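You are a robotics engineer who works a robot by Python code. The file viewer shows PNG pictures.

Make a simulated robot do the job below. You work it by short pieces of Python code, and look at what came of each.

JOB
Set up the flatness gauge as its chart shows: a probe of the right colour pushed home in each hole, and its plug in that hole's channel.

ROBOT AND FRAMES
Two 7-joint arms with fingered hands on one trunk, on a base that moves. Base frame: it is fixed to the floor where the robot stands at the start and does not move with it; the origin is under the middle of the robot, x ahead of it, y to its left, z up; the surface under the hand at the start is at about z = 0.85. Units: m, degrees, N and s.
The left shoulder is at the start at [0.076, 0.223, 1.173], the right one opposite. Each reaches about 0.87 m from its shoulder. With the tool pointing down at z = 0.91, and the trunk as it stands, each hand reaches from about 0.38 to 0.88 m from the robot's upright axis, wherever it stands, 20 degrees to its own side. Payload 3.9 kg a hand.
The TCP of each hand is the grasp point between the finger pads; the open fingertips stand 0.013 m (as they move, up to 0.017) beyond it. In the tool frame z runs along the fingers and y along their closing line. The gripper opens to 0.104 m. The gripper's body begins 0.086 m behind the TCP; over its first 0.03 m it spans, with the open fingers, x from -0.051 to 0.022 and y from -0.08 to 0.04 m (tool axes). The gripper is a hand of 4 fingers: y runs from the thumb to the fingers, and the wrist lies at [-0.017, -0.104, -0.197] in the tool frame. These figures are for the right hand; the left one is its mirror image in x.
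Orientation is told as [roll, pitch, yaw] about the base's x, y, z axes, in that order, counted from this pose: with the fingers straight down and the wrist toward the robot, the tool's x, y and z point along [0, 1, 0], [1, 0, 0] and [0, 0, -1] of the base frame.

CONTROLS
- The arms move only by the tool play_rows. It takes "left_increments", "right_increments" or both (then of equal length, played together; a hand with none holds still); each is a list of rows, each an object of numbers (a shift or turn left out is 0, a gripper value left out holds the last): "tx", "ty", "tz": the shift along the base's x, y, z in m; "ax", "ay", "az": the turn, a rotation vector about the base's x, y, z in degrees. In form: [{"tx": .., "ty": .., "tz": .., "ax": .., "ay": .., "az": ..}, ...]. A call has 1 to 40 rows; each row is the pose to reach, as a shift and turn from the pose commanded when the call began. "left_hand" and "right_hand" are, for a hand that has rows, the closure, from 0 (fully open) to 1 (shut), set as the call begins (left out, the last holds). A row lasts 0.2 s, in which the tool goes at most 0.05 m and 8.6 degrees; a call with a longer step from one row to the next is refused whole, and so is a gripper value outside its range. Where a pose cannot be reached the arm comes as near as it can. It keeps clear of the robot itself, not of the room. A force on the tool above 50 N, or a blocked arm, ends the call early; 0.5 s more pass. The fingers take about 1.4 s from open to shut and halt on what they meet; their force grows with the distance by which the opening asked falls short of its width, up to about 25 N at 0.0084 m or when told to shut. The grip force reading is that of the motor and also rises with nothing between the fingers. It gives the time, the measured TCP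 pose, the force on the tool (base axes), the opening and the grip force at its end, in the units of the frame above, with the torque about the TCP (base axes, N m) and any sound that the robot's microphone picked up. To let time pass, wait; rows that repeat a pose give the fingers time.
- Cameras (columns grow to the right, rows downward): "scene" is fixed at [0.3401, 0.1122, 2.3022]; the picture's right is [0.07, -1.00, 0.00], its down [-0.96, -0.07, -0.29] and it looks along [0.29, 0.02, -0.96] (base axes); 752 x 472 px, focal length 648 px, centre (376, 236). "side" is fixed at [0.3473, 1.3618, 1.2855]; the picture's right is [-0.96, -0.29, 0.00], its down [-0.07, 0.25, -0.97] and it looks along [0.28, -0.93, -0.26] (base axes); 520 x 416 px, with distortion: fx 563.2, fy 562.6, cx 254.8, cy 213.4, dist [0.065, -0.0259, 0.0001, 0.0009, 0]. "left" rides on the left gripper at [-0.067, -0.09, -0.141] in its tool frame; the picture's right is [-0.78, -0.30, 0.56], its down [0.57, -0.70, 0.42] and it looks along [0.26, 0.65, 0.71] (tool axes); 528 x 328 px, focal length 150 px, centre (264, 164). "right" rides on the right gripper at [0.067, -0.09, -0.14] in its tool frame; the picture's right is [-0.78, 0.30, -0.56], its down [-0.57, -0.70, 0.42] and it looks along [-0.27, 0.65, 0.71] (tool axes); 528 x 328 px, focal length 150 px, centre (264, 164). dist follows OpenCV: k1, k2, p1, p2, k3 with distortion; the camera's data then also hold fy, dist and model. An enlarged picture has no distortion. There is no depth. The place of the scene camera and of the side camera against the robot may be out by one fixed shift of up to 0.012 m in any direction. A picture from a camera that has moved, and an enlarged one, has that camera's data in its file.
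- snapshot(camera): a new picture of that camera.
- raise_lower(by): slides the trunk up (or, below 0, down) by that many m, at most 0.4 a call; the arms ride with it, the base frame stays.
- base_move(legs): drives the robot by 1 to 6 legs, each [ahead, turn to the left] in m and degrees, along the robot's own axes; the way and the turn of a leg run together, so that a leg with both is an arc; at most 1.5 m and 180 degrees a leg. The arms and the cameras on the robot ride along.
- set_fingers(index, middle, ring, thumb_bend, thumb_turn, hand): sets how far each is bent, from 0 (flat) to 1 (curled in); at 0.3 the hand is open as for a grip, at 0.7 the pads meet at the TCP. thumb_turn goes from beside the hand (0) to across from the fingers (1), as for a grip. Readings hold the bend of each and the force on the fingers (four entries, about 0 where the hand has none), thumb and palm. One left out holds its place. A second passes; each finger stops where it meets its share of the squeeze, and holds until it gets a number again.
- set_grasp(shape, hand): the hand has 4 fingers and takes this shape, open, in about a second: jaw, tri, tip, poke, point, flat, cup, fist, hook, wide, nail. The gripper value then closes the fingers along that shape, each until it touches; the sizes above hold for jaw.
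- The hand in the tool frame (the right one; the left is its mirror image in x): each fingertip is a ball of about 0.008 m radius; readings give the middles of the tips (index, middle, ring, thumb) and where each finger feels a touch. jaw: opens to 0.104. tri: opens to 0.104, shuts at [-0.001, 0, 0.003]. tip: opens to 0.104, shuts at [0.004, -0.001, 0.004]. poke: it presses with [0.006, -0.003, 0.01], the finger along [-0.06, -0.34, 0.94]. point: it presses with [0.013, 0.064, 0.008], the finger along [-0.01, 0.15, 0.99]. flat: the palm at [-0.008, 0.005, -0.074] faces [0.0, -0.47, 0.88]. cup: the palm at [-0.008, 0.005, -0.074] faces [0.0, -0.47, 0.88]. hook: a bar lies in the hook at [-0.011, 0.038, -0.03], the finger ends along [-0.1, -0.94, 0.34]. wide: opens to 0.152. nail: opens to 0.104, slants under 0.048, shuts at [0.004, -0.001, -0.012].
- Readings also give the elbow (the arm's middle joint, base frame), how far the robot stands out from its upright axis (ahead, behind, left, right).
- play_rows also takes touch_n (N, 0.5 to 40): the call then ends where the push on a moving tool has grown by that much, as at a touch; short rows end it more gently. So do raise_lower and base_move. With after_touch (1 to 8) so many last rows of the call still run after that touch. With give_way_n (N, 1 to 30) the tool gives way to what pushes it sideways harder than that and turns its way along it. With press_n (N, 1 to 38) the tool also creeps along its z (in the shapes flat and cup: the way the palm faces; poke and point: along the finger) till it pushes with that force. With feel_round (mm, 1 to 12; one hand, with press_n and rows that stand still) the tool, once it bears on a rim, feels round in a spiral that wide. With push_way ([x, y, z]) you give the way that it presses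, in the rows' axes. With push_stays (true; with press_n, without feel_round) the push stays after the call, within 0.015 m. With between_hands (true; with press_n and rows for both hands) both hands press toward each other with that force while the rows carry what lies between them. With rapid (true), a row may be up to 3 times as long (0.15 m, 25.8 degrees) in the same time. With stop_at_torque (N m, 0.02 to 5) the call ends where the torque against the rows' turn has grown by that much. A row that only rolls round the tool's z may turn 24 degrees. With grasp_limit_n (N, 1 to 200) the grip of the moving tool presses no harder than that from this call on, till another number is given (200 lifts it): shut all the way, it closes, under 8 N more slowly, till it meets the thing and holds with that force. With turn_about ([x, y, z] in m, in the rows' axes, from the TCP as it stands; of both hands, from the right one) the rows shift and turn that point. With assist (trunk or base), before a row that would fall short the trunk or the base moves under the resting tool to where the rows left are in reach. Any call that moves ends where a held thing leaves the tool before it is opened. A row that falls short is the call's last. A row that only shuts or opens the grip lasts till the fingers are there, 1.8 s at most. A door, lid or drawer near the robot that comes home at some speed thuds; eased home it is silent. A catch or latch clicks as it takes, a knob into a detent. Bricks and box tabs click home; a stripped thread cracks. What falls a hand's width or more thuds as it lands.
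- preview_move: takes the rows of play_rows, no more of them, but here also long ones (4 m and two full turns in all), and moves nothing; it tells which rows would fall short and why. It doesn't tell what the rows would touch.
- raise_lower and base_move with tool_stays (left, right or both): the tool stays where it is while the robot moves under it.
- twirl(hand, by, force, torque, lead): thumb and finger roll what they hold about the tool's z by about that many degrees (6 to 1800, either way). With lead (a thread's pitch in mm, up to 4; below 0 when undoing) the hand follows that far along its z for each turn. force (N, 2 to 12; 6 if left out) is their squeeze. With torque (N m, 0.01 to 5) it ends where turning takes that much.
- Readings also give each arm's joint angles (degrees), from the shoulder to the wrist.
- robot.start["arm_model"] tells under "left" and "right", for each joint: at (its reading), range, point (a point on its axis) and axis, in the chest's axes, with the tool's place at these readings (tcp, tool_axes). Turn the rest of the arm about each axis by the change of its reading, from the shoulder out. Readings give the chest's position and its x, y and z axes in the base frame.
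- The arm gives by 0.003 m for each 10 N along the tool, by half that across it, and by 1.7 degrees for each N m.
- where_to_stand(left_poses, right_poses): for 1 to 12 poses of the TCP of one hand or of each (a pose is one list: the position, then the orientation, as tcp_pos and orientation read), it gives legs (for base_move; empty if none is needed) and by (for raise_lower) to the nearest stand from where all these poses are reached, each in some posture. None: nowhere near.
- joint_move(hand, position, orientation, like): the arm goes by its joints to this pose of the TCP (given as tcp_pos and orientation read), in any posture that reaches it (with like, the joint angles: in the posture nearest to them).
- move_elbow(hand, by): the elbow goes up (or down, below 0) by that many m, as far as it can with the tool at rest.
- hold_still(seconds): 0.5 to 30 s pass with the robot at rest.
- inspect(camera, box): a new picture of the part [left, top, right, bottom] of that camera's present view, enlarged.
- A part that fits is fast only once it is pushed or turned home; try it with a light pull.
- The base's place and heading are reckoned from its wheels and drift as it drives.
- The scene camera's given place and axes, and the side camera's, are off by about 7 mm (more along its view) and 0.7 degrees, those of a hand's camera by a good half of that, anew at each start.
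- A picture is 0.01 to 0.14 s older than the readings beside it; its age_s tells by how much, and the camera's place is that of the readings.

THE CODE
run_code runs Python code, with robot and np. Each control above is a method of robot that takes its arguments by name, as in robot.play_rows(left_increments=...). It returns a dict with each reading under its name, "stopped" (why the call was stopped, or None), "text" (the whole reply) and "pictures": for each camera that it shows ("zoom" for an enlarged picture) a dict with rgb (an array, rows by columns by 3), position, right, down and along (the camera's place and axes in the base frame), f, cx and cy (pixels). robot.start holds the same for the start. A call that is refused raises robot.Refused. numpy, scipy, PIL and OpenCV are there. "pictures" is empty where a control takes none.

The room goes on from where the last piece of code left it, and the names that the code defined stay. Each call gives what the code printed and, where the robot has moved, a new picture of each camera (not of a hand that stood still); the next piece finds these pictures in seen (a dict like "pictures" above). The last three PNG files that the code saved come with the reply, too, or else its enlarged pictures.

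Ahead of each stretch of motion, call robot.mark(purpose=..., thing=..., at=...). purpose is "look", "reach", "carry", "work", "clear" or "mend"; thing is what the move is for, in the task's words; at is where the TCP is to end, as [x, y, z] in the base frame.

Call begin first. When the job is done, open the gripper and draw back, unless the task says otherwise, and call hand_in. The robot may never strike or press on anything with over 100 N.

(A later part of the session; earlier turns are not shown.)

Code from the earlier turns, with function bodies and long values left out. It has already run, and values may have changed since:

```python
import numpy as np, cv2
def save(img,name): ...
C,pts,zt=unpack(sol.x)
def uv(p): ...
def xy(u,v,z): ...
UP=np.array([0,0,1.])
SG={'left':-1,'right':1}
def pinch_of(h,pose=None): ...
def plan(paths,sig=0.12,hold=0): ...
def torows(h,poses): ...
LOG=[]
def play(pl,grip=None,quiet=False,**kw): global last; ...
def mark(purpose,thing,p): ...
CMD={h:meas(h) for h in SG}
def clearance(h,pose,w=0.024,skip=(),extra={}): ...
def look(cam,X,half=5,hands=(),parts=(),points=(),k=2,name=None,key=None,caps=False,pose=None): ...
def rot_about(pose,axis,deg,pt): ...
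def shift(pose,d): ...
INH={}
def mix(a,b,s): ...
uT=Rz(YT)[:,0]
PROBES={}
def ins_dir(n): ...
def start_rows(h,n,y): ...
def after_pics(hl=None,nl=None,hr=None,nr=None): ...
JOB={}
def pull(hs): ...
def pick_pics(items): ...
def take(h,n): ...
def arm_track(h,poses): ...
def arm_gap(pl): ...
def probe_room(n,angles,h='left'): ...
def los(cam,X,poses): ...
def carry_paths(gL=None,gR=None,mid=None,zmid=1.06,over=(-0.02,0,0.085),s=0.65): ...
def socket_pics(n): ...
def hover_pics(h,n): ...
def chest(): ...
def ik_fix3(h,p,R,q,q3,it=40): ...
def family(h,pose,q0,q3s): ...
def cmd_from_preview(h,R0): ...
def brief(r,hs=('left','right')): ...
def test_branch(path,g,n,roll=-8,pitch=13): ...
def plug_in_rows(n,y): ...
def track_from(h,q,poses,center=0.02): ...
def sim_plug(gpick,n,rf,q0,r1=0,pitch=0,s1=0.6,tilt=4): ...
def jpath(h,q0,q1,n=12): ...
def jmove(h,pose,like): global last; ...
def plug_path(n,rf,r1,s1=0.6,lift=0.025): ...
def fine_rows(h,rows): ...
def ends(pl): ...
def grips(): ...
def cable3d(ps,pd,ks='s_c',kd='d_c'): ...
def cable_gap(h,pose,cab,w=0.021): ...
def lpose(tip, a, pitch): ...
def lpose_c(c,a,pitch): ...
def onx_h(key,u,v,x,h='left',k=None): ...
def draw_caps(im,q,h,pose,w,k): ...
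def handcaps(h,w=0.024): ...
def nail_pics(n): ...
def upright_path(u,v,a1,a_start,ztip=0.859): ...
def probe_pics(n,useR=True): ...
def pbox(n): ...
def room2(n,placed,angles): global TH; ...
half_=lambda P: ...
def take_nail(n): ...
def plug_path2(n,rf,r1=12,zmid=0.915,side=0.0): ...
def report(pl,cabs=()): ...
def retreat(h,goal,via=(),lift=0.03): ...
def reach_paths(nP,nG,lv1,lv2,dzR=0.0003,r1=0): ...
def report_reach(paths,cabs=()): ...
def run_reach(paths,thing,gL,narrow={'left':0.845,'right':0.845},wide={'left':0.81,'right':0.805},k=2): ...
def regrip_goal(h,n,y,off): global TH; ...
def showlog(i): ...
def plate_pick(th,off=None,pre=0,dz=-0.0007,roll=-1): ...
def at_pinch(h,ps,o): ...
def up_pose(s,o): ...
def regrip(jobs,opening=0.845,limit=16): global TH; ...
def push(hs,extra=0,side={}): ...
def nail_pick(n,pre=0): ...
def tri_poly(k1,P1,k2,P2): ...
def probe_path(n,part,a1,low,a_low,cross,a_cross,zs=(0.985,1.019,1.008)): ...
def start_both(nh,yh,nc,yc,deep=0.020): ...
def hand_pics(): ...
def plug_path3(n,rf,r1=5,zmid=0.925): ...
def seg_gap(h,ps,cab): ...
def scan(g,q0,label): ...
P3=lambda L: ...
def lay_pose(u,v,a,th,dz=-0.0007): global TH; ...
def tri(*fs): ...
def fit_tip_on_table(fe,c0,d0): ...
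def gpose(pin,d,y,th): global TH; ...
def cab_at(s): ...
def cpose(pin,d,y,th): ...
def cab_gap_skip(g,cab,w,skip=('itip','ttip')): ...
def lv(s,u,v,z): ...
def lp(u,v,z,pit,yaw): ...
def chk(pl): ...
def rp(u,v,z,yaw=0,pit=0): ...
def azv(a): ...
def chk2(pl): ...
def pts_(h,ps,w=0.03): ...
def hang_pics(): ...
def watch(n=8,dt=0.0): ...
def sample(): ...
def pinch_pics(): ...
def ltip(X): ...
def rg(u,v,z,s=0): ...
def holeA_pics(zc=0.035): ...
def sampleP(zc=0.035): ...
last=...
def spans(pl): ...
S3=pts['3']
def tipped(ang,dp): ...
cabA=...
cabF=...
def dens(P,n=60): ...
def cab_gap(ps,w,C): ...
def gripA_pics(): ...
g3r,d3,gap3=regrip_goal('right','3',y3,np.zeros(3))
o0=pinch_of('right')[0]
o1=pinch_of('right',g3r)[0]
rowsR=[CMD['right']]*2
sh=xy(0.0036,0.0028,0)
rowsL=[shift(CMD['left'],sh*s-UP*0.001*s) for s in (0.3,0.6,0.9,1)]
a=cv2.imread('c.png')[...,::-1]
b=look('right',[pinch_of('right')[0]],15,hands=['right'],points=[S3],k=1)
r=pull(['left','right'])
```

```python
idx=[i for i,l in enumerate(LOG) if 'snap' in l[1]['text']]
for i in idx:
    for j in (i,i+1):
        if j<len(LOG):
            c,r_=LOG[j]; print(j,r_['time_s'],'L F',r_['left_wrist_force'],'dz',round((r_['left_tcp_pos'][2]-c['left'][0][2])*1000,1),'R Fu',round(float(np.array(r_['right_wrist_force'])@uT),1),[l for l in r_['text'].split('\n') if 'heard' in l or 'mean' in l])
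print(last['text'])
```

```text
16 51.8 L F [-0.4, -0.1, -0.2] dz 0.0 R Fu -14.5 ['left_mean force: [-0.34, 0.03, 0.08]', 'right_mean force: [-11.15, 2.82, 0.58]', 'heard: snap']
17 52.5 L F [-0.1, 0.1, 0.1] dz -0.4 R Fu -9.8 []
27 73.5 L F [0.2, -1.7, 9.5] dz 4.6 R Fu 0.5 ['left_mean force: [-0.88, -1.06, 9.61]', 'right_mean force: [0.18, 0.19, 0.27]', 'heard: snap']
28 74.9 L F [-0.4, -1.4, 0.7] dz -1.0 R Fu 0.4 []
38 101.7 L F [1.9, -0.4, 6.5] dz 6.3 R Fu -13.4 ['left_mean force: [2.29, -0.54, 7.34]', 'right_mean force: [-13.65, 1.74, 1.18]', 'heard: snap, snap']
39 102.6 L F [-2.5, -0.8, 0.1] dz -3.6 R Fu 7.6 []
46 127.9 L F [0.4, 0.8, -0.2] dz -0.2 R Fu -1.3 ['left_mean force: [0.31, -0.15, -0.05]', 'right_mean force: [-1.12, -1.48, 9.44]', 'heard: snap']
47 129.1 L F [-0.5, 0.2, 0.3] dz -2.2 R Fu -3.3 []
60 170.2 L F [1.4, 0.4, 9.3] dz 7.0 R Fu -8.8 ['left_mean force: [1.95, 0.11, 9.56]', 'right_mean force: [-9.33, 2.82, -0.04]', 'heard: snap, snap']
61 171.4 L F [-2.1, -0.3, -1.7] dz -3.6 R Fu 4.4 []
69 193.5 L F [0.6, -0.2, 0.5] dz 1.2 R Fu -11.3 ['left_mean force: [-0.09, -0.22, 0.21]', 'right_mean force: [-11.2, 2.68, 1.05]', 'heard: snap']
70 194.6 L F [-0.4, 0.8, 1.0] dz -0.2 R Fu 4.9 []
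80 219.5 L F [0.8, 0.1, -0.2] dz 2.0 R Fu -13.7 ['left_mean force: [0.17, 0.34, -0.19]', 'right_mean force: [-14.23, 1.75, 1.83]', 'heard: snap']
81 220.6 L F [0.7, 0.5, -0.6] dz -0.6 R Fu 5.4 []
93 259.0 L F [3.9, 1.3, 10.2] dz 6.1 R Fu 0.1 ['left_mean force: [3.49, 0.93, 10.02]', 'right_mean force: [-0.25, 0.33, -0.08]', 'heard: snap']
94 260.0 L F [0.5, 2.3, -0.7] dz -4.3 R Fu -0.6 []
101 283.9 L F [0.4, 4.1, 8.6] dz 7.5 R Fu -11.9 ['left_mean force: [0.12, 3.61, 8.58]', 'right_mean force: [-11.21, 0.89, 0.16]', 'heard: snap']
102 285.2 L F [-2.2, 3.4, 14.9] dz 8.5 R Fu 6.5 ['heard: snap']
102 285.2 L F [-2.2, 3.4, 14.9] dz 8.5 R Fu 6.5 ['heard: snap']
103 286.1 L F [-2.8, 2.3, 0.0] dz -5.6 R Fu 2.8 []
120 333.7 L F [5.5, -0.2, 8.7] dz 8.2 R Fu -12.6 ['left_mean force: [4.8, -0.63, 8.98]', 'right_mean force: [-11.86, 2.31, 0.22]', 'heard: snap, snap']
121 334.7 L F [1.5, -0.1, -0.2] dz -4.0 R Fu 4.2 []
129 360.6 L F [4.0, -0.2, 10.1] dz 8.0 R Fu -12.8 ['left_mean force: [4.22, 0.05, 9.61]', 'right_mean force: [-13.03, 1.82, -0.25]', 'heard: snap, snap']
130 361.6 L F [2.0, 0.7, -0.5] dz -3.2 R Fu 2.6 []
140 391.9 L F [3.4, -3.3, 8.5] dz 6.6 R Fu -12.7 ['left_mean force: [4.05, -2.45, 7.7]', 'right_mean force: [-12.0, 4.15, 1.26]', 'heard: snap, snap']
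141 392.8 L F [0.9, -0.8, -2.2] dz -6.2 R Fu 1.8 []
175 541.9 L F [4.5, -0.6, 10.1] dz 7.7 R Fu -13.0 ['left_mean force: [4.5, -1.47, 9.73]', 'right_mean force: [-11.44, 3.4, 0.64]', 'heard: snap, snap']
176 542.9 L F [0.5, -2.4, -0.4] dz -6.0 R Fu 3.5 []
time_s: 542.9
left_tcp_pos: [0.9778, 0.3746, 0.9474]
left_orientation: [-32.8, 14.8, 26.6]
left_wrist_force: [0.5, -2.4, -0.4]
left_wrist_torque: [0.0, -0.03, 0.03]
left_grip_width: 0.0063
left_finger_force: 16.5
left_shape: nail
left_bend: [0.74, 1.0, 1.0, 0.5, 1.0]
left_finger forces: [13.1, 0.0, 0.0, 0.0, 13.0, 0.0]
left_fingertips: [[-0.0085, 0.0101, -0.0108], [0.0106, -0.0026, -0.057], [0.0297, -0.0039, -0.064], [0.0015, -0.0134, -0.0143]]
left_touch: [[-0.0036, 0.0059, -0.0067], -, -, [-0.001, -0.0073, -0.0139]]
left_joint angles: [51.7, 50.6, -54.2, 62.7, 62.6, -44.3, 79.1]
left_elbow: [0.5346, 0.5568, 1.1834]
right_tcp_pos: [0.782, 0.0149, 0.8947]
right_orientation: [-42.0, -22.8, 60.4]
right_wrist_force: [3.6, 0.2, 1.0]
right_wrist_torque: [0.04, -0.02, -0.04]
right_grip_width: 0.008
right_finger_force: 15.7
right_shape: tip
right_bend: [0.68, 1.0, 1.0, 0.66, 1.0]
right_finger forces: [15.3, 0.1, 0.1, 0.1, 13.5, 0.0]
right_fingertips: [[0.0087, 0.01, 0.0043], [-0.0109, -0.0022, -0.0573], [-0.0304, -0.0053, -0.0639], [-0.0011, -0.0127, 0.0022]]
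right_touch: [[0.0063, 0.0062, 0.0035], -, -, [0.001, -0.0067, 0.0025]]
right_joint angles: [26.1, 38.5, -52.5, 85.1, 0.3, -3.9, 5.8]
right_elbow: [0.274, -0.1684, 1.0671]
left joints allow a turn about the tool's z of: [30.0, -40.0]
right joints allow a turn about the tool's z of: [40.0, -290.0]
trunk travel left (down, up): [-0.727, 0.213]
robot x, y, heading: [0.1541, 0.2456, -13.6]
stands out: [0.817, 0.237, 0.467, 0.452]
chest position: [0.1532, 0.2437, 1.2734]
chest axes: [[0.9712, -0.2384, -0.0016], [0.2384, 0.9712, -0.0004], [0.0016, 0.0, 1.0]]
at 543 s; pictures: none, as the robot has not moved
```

```python
aL=shift(CMD['left'],-UP*0.004)
outL=shift(aL,azv(100)*0.034+UP*0.014)
upL=shift(aL,azv(108)*0.065+UP*0.075)
endL=at_pinch('left',rot_about(aL,UP,10,pinch_of('left',aL)[0]),xy(0.74,0.66,1.15))
wL=[aL+(0.009,),outL+(0.07,),upL+(0.14,),endL+(0.17,)]
endR=at_pinch('right',CMD['right'],xy(0.63,0.12,1.09))
wR=retreat('right',endR)[:2]; wR+= [shift(wR[1][:2],UP*0.06-uT*0.02)+(0.14,),endR+(0.17,)]
pl=plan({'left':wL,'right':wR}); chk2(pl)
cabA2=dens(cabA)-UP*0.013+xy(0.002,0.002,0)
print([(cab_gap(p,0.017,cabA2)[0],cab_gap(p,0.017,dens(cabF))[0]) for p in pl['left']])
for h in SG: print(h,[np.round(uv(pinch_of(h,p)[0]),3).tolist() for p in pl[h][:9]])
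look('right',[pinch_of('right')[0]],70,k=2,name='a.png'); look('side',[S3-uT*0.05],30,k=2,name='b.png');
```

```text
left 15 rows; least clearance {'plate': (14, 'mr', 2), 'prF': (8, 'tip_ip', 4)}
right 15 rows; least clearance {'box': (12, 'itip', 1), 'pl4': (0, 'ttip', 3), 'rl4': (1, 'thumb', 0), 'pl2': (2, 'idip', 0), 'rl2': (4, 'idip', 0)}
axis gap between arms min 0.416 at row 1 {'left': 'err 0.0000 margin 37', 'right': 'err 0.0000 margin 12'}
left [[51, 56, -52, 65, 68, -46, 74, 0], [40, 92, -39, 107, 74, -57, 99, 0]]
right [[25, 47, -52, 100, 1, -11, 9, 0], [13, 82, -36, 134, 9, -15, 22, 0]]
every row is in reach
[(3, 3), (3, 2), (4, 2), (9, 5), (12, 11), (21, 18), (29, 28), (43, 45), (61, 64), (82, 82), (106, 103), (130, 127), (156, 152), (174, 169), (178, 172)]
left [[0.87, 0.586, 0.965], [0.87, 0.586, 0.964], [0.87, 0.587, 0.963], [0.869, 0.592, 0.964], [0.867, 0.603, 0.969], [0.865, 0.615, 0.975], [0.861, 0.627, 0.991], [0.855, 0.638, 1.014], [0.845, 0.647, 1.038]]
right [[0.756, 0.188, 0.89], [0.756, 0.188, 0.89], [0.757, 0.188, 0.89], [0.754, 0.187, 0.895], [0.746, 0.185, 0.905], [0.738, 0.184, 0.92], [0.73, 0.184, 0.942], [0.722, 0.183, 0.965], [0.709, 0.176, 0.987]]
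at 543 s; pictures: scene, side, a.png, b.png
```

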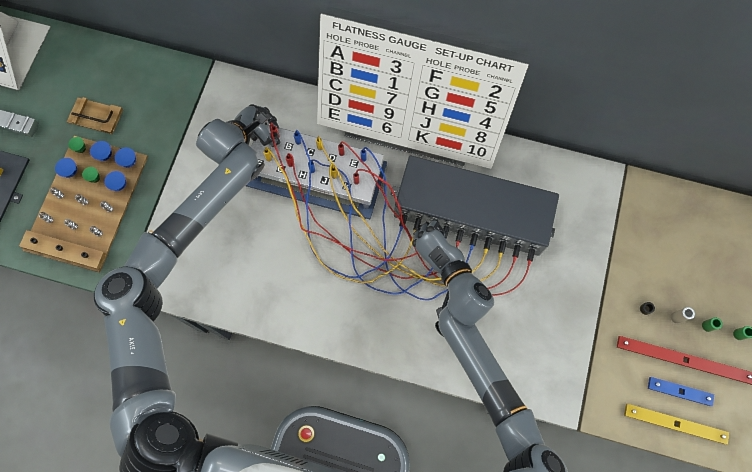

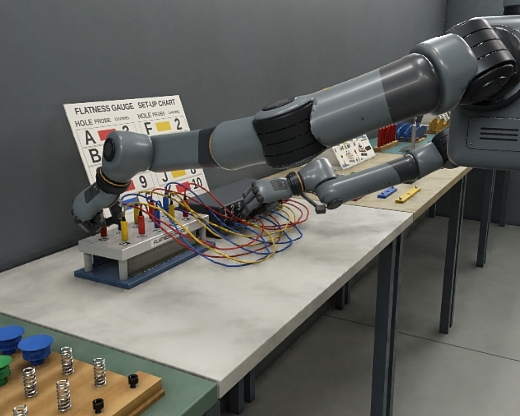

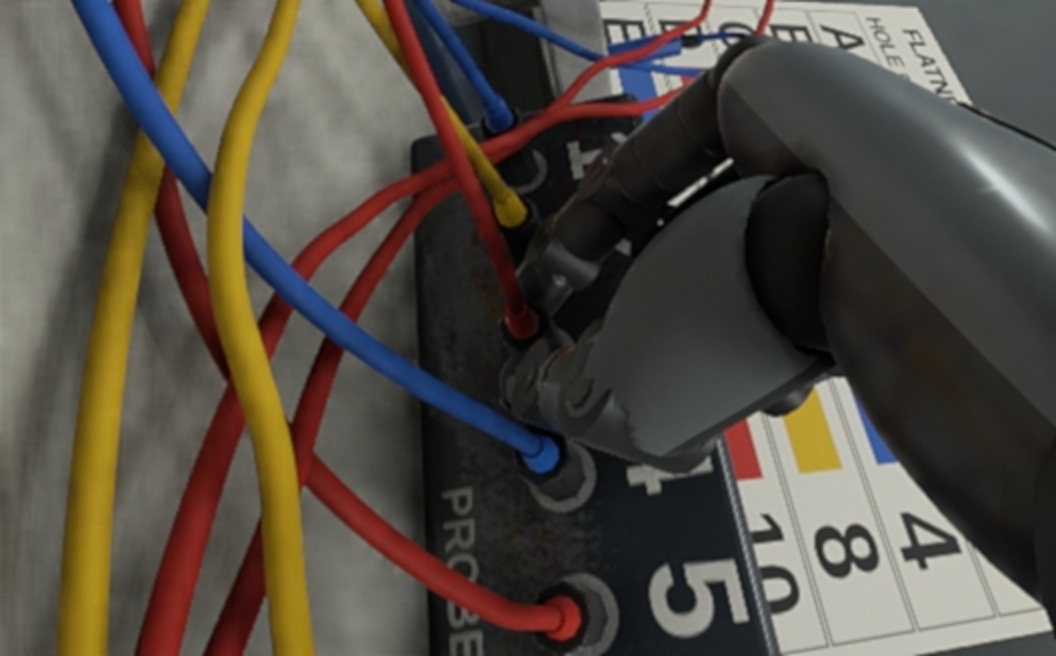

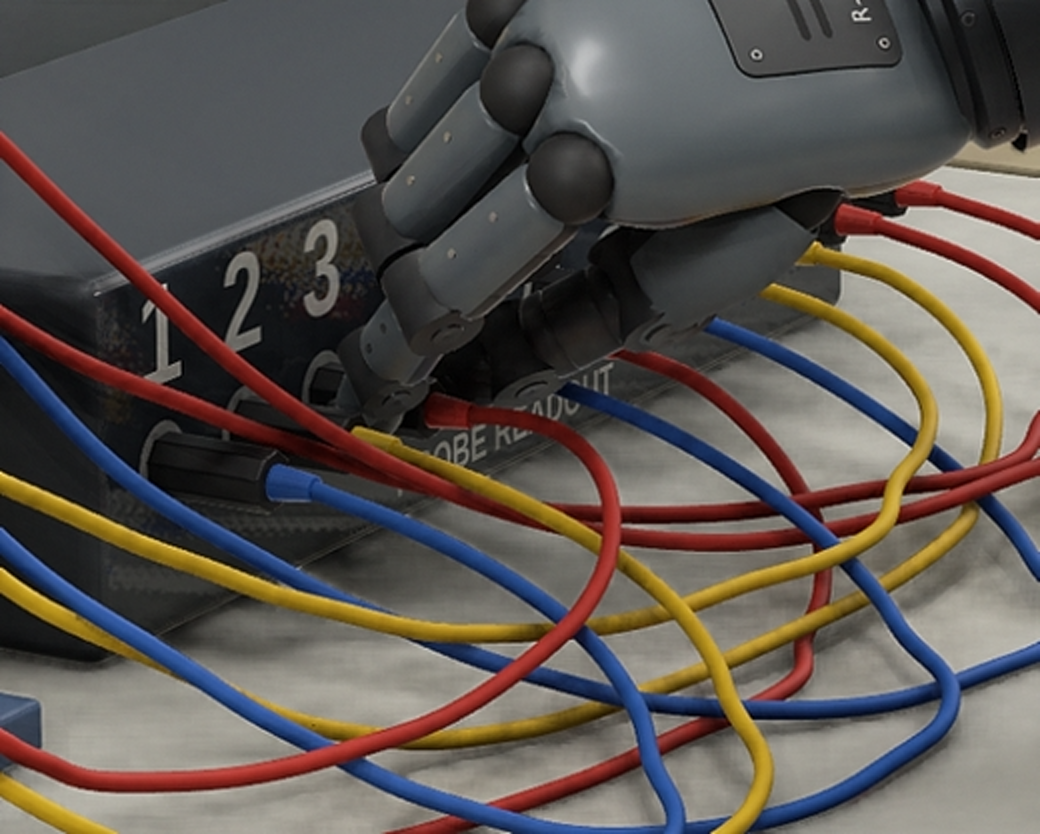

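```python
endR=at_pinch('right',CMD['right'],xy(0.67,0.09,1.08))
wR=retreat('right',endR)[:2]; wR+= [shift(wR[1][:2],UP*0.06-uT*0.02)+(0.14,),endR+(0.17,)]
plE=plan({'left':wL,'right':wR}); n=len(plE['left']); k=9
print(n,[clearance(h,plE[h][k-1],0.1,extra=PROBES) for h in SG],robot.preview_move(**{h+'_increments':torows(h,plE[h]) for h in plE})['text'].split('\n')[0])
mark('clear','red probe in A and red plug in channel 3',plE['left'][-1][0])
r=play({h:plE[h][:k] for h in plE},{'left':0.845,'right':0.845})
if not r['stopped']:
    r=play({h:plE[h][k:] for h in plE},{'left':0.0,'right':0.0})
look('side',xy(0.84,0.49,0.96),55,k=2,name='a.png',key='fs1'); look('side',xy(0.76,0.11,0.89),40,k=2,name='b.png',key='fs2'); look('scene',xy(0.76,0.28,0.9),150,k=2,name='c.png',key='fd1');
```

```text
15 [{}, {}] every row is in reach
t 546.3 | stop: - | []
  left pinch [0.8436 0.6448 1.0392] err [-1.7 -1.7  1.1] 0.1° F [-1.3  0.3 -0.1] w 0.0173 ff [0. 0. 0. 0.] q [ 50  64 -49  73  70 -50  76]
  right pinch [0.7153 0.1756 0.9818] err [ 0.   1.3 -0.5] 0.2° F [0.  0.7 0.6] w 0.018 ff [0.1 0.  0.1 0. ] q [ 26  54 -52 108   4 -14  12]
t 547.9 | stop: - | []
  left pinch [0.7414 0.6593 1.1496] err [ 1.4 -0.6 -0.4] 0.2° F [0.2 0.3 0.1] w 0.0975 ff [0.  0.  0.1 0.1] q [ 42  93 -41 107  74 -57 100]
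  right pinch [0.6701 0.0901 1.0796] err [ 0.1  0.1 -0.4] 0.2° F [ 0.2 -0.6 -0.3] w 0.1035 ff [0.1 0.  0.  0. ] q [ 21  83 -42 126  14  -8  20]
at 551 s; pictures: scene, right, left, side, a.png, b.png, c.png
```

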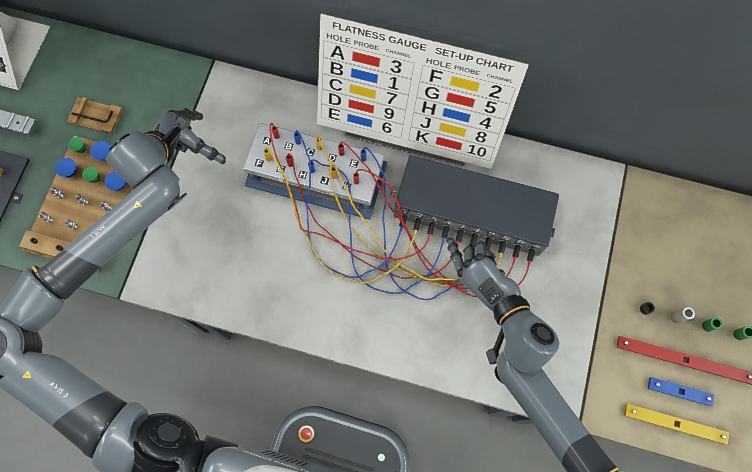

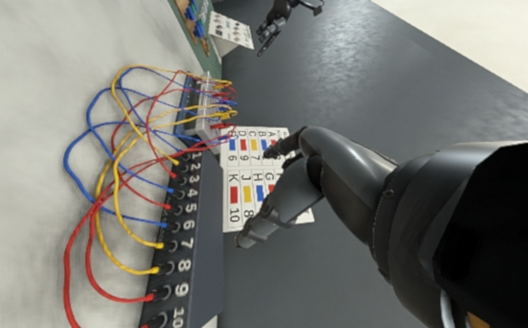

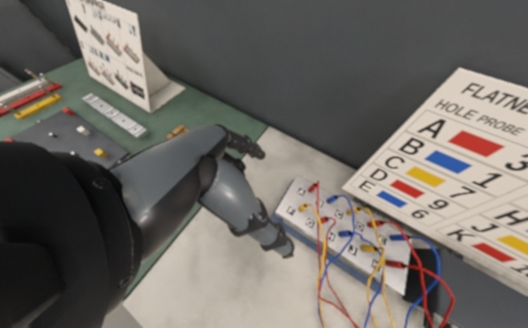

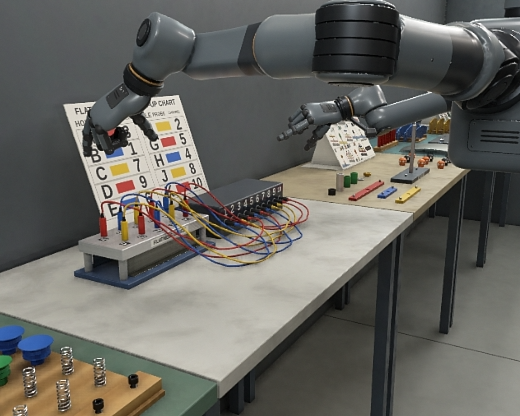

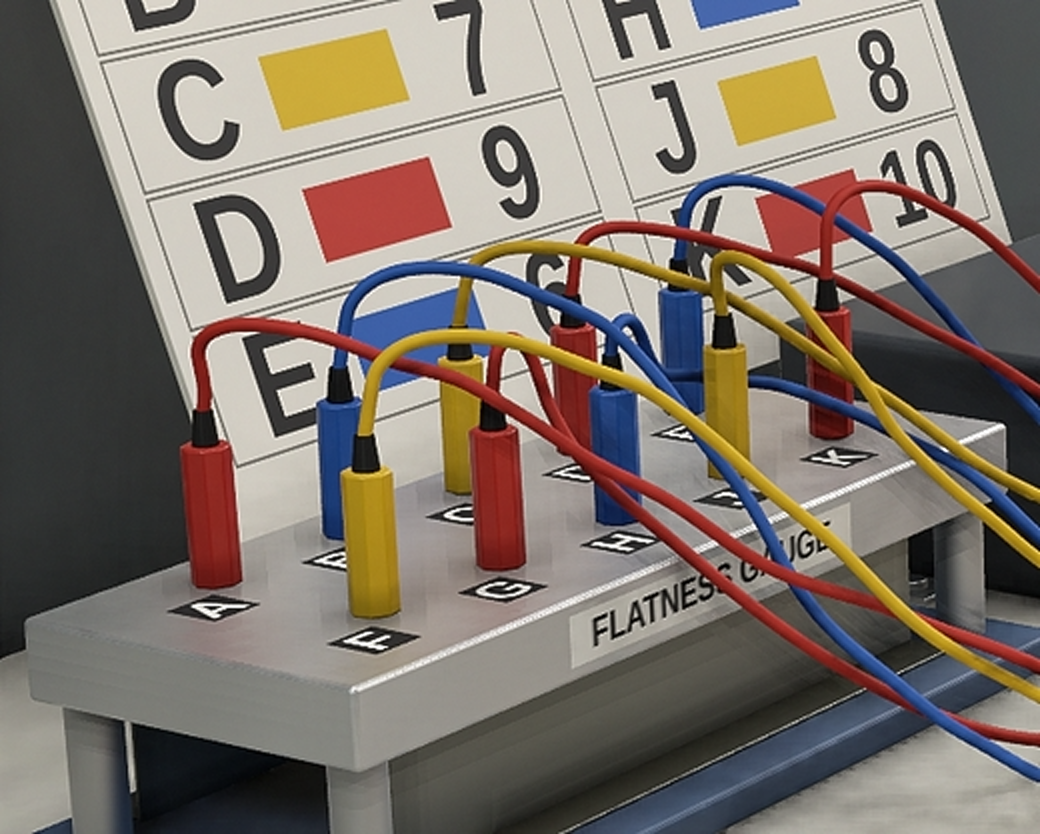

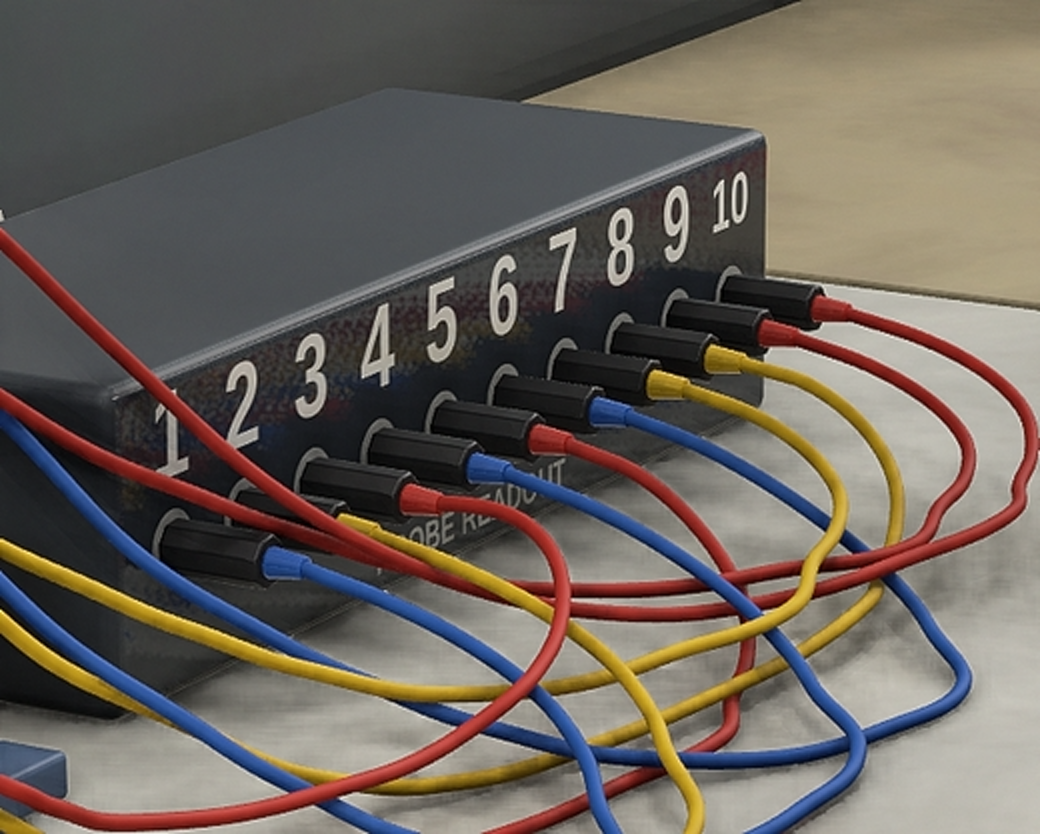

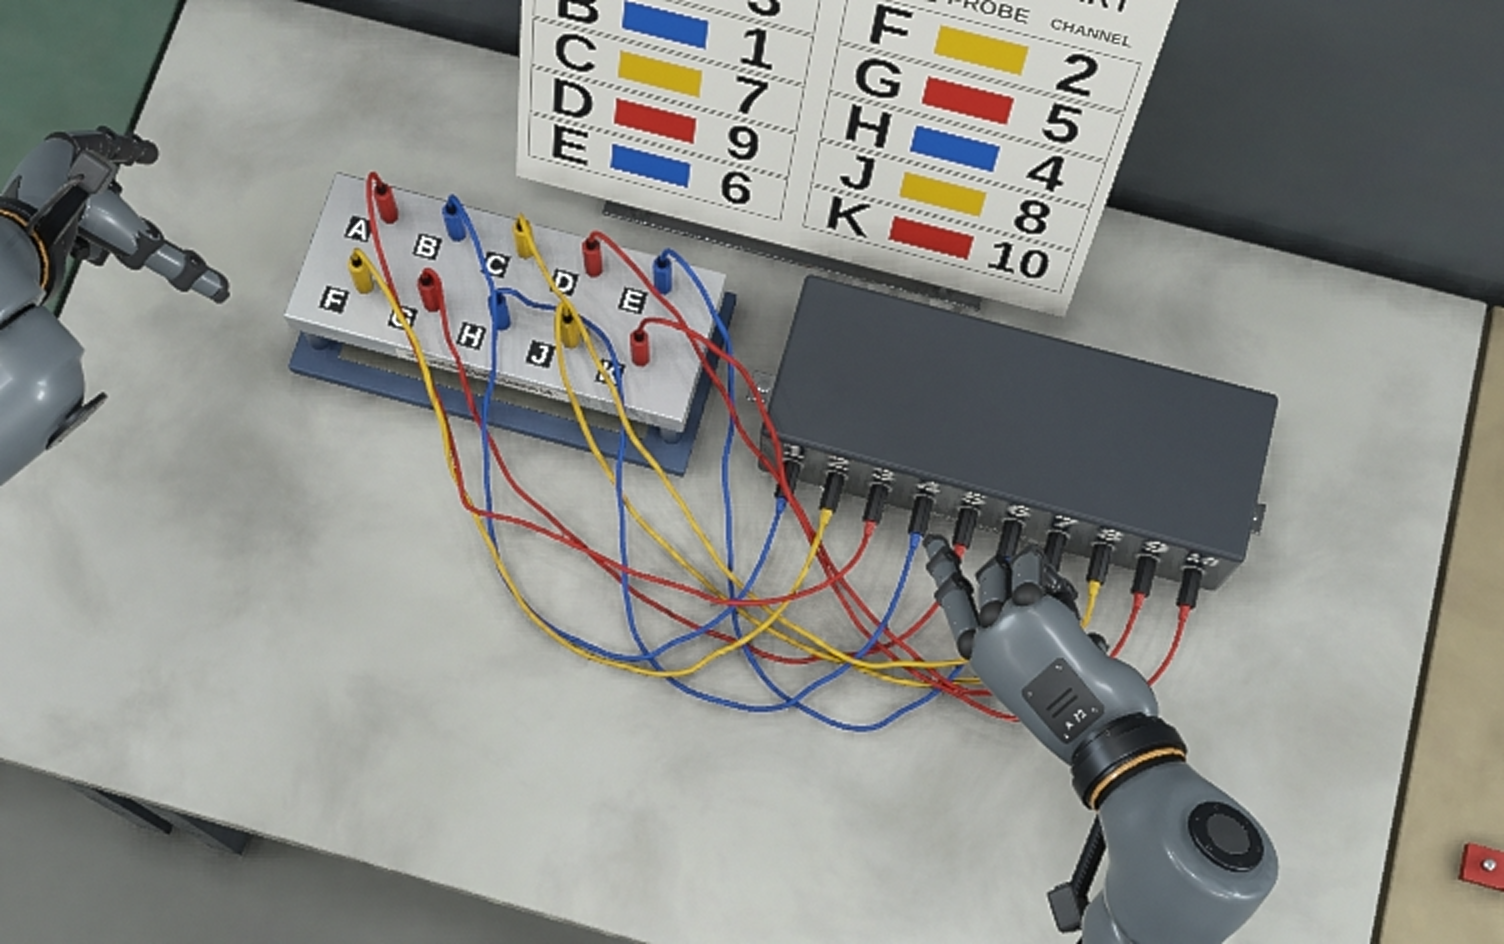

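```python
holes=list('ABCDEFGHJK'); socks=[str(i) for i in range(1,11)]
look('side',xy(0.84,0.48,0.955),35,k=3,name='a.png',points=[pts[n]+UP*0.0385 for n in holes]+[pts[n] for n in holes])
look('side',xy(0.76,0.11,0.89),12,k=3,name='b.png',points=[pts[n]-uT*0.0275 for n in socks])
s0=robot.start['pictures']['scene']['rgb']; s1=seen['scene']['rgb']; t0=robot.start['pictures']['side']['rgb']; t1=seen['side']['rgb']
top=np.hstack([s0,s1]); bot=np.hstack([t0,t1]); save(np.vstack([top,cv2.copyMakeBorder(bot,0,0,0,top.shape[1]-bot.shape[1],cv2.BORDER_CONSTANT)]),'c.png')
```

```text
at 555 s; pictures: a.png, b.png, c.png
```

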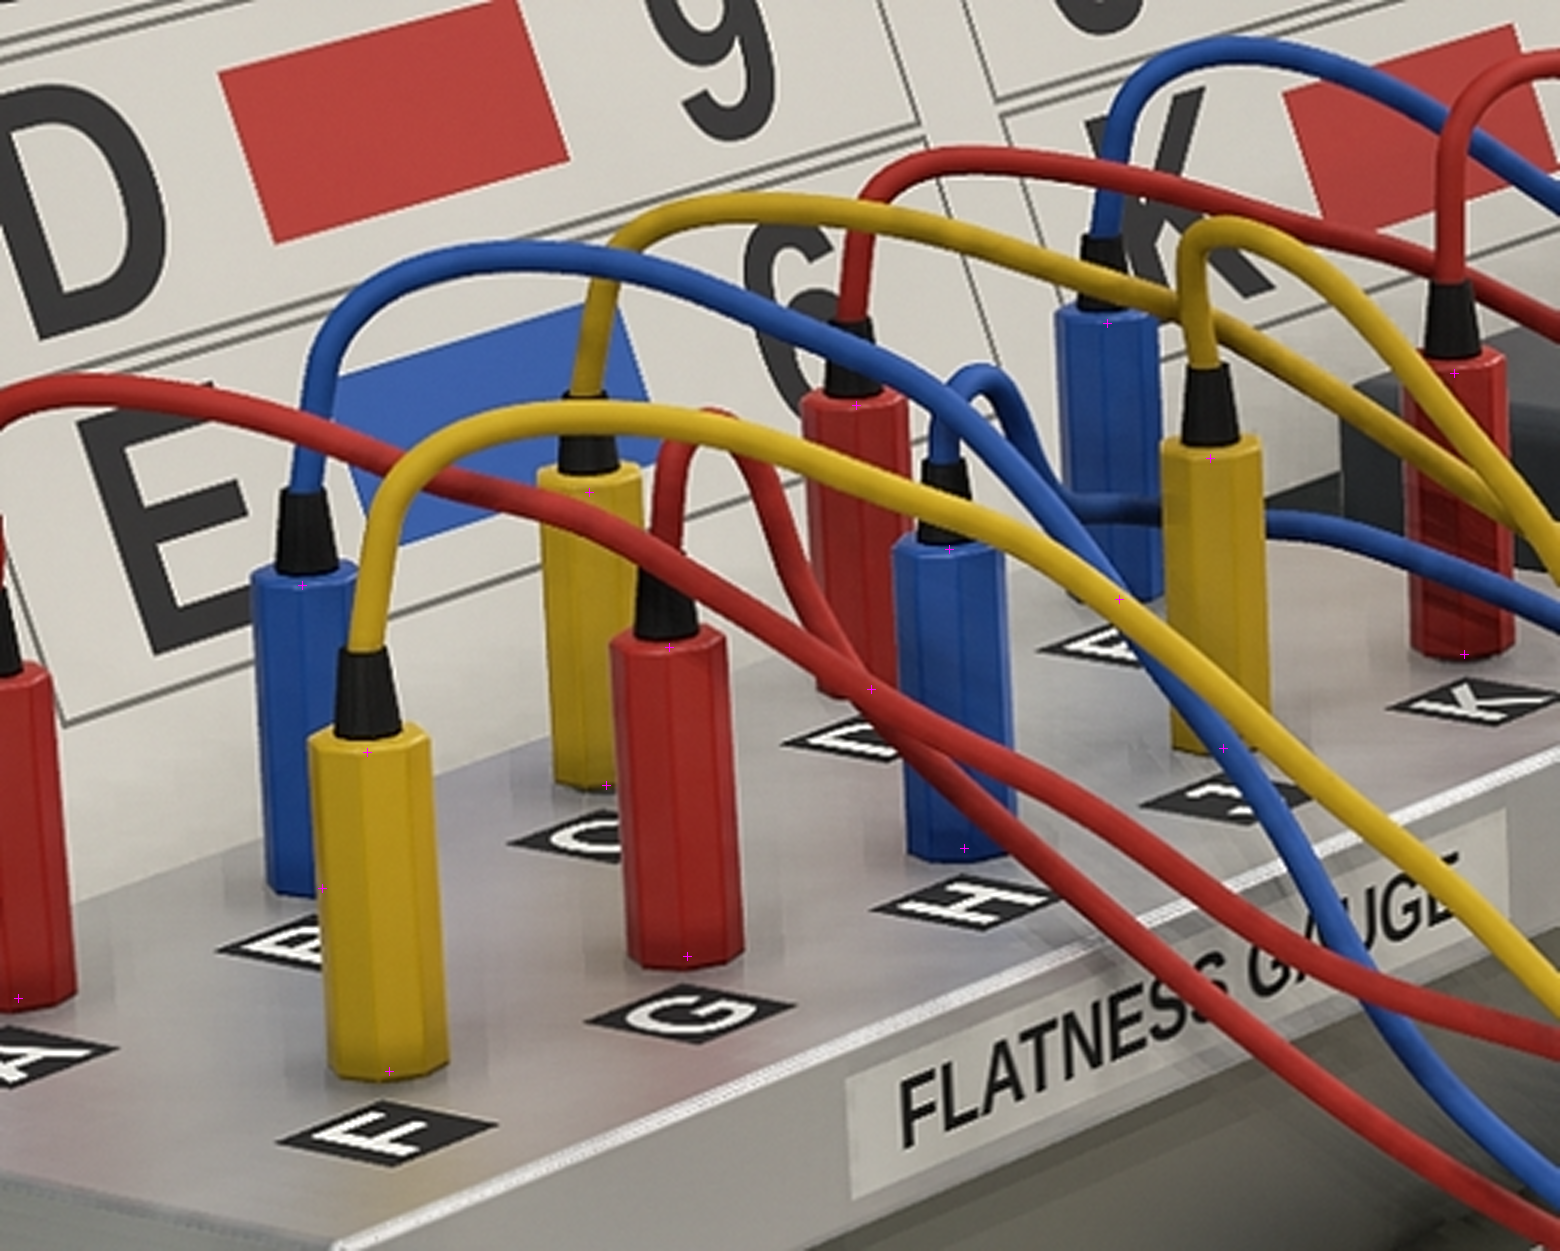

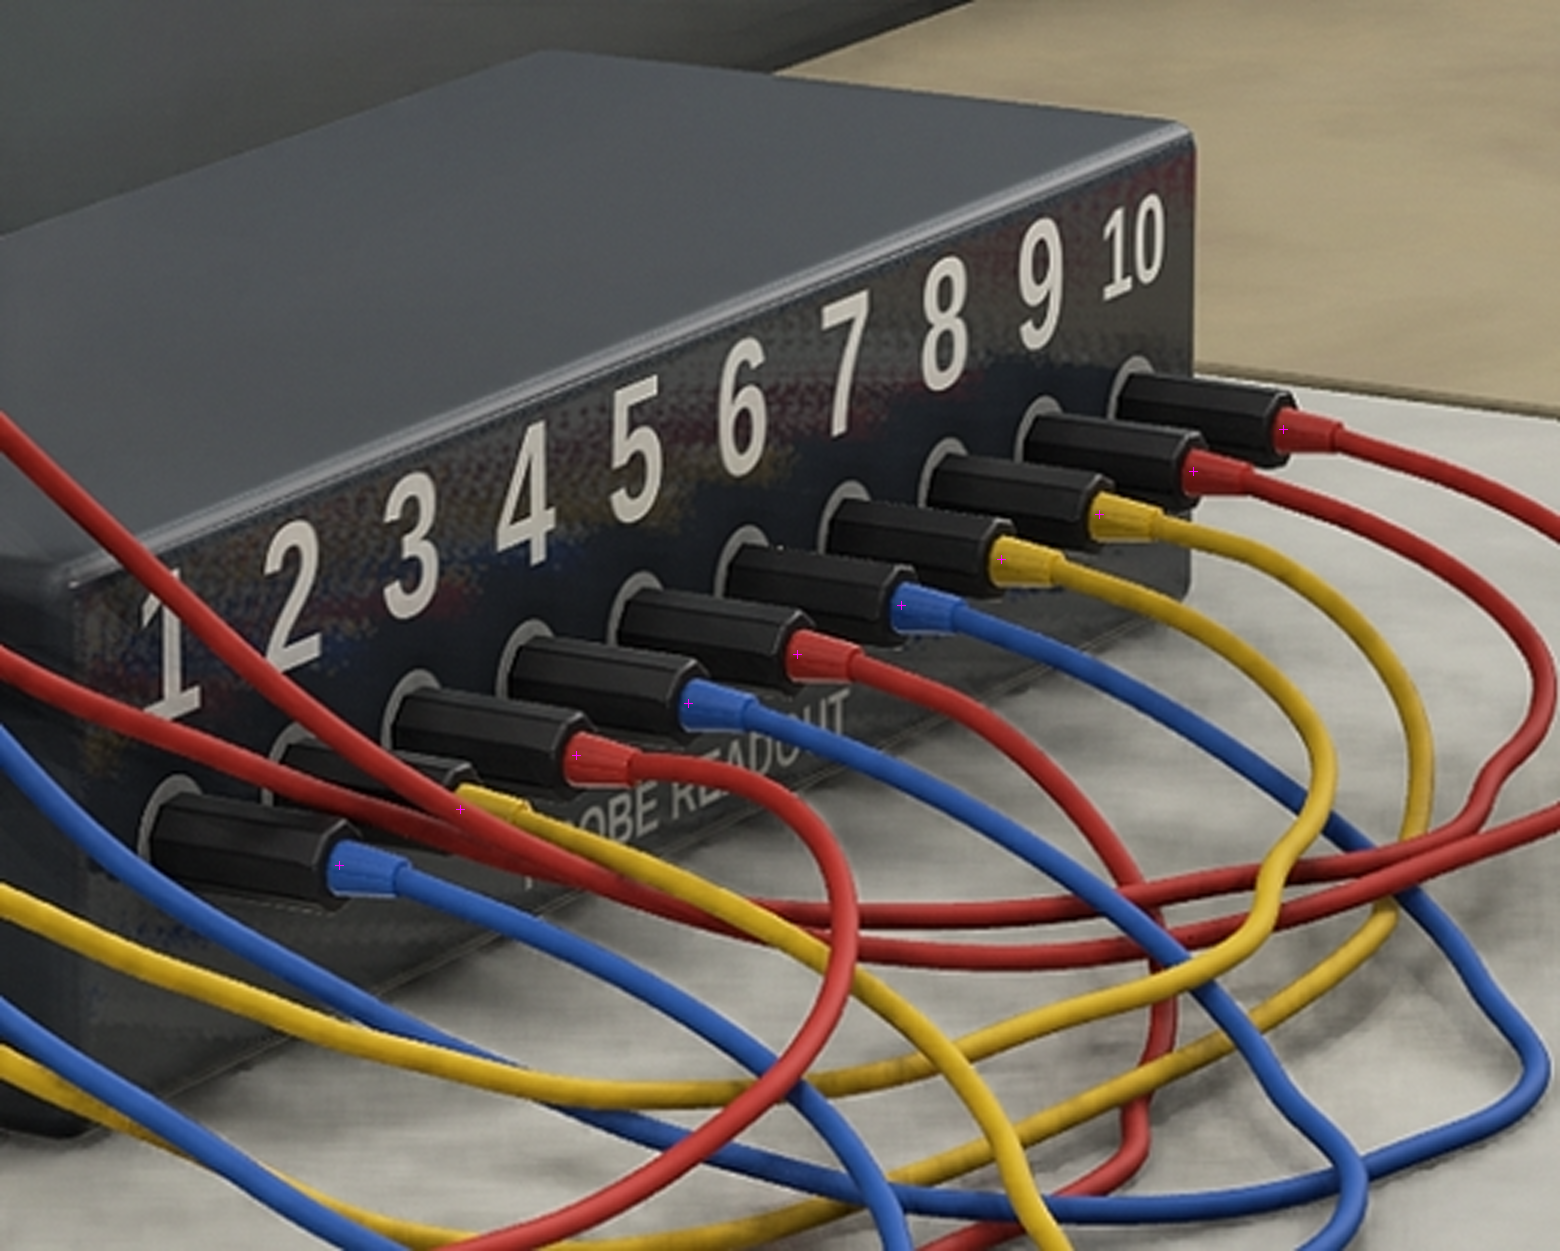

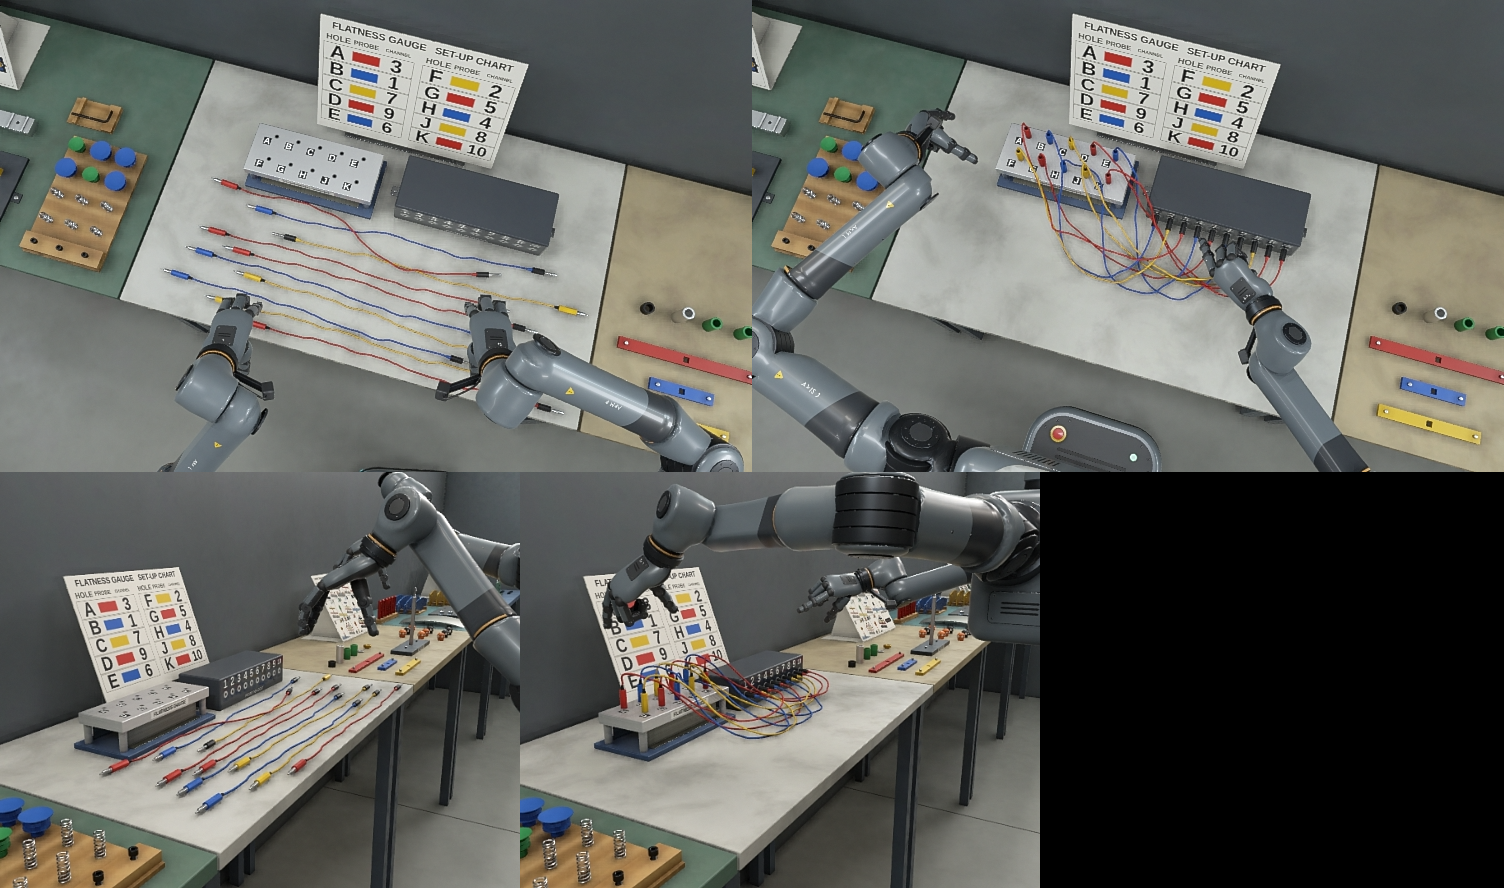

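Request:
hand_in()

```text
Handed in.
```

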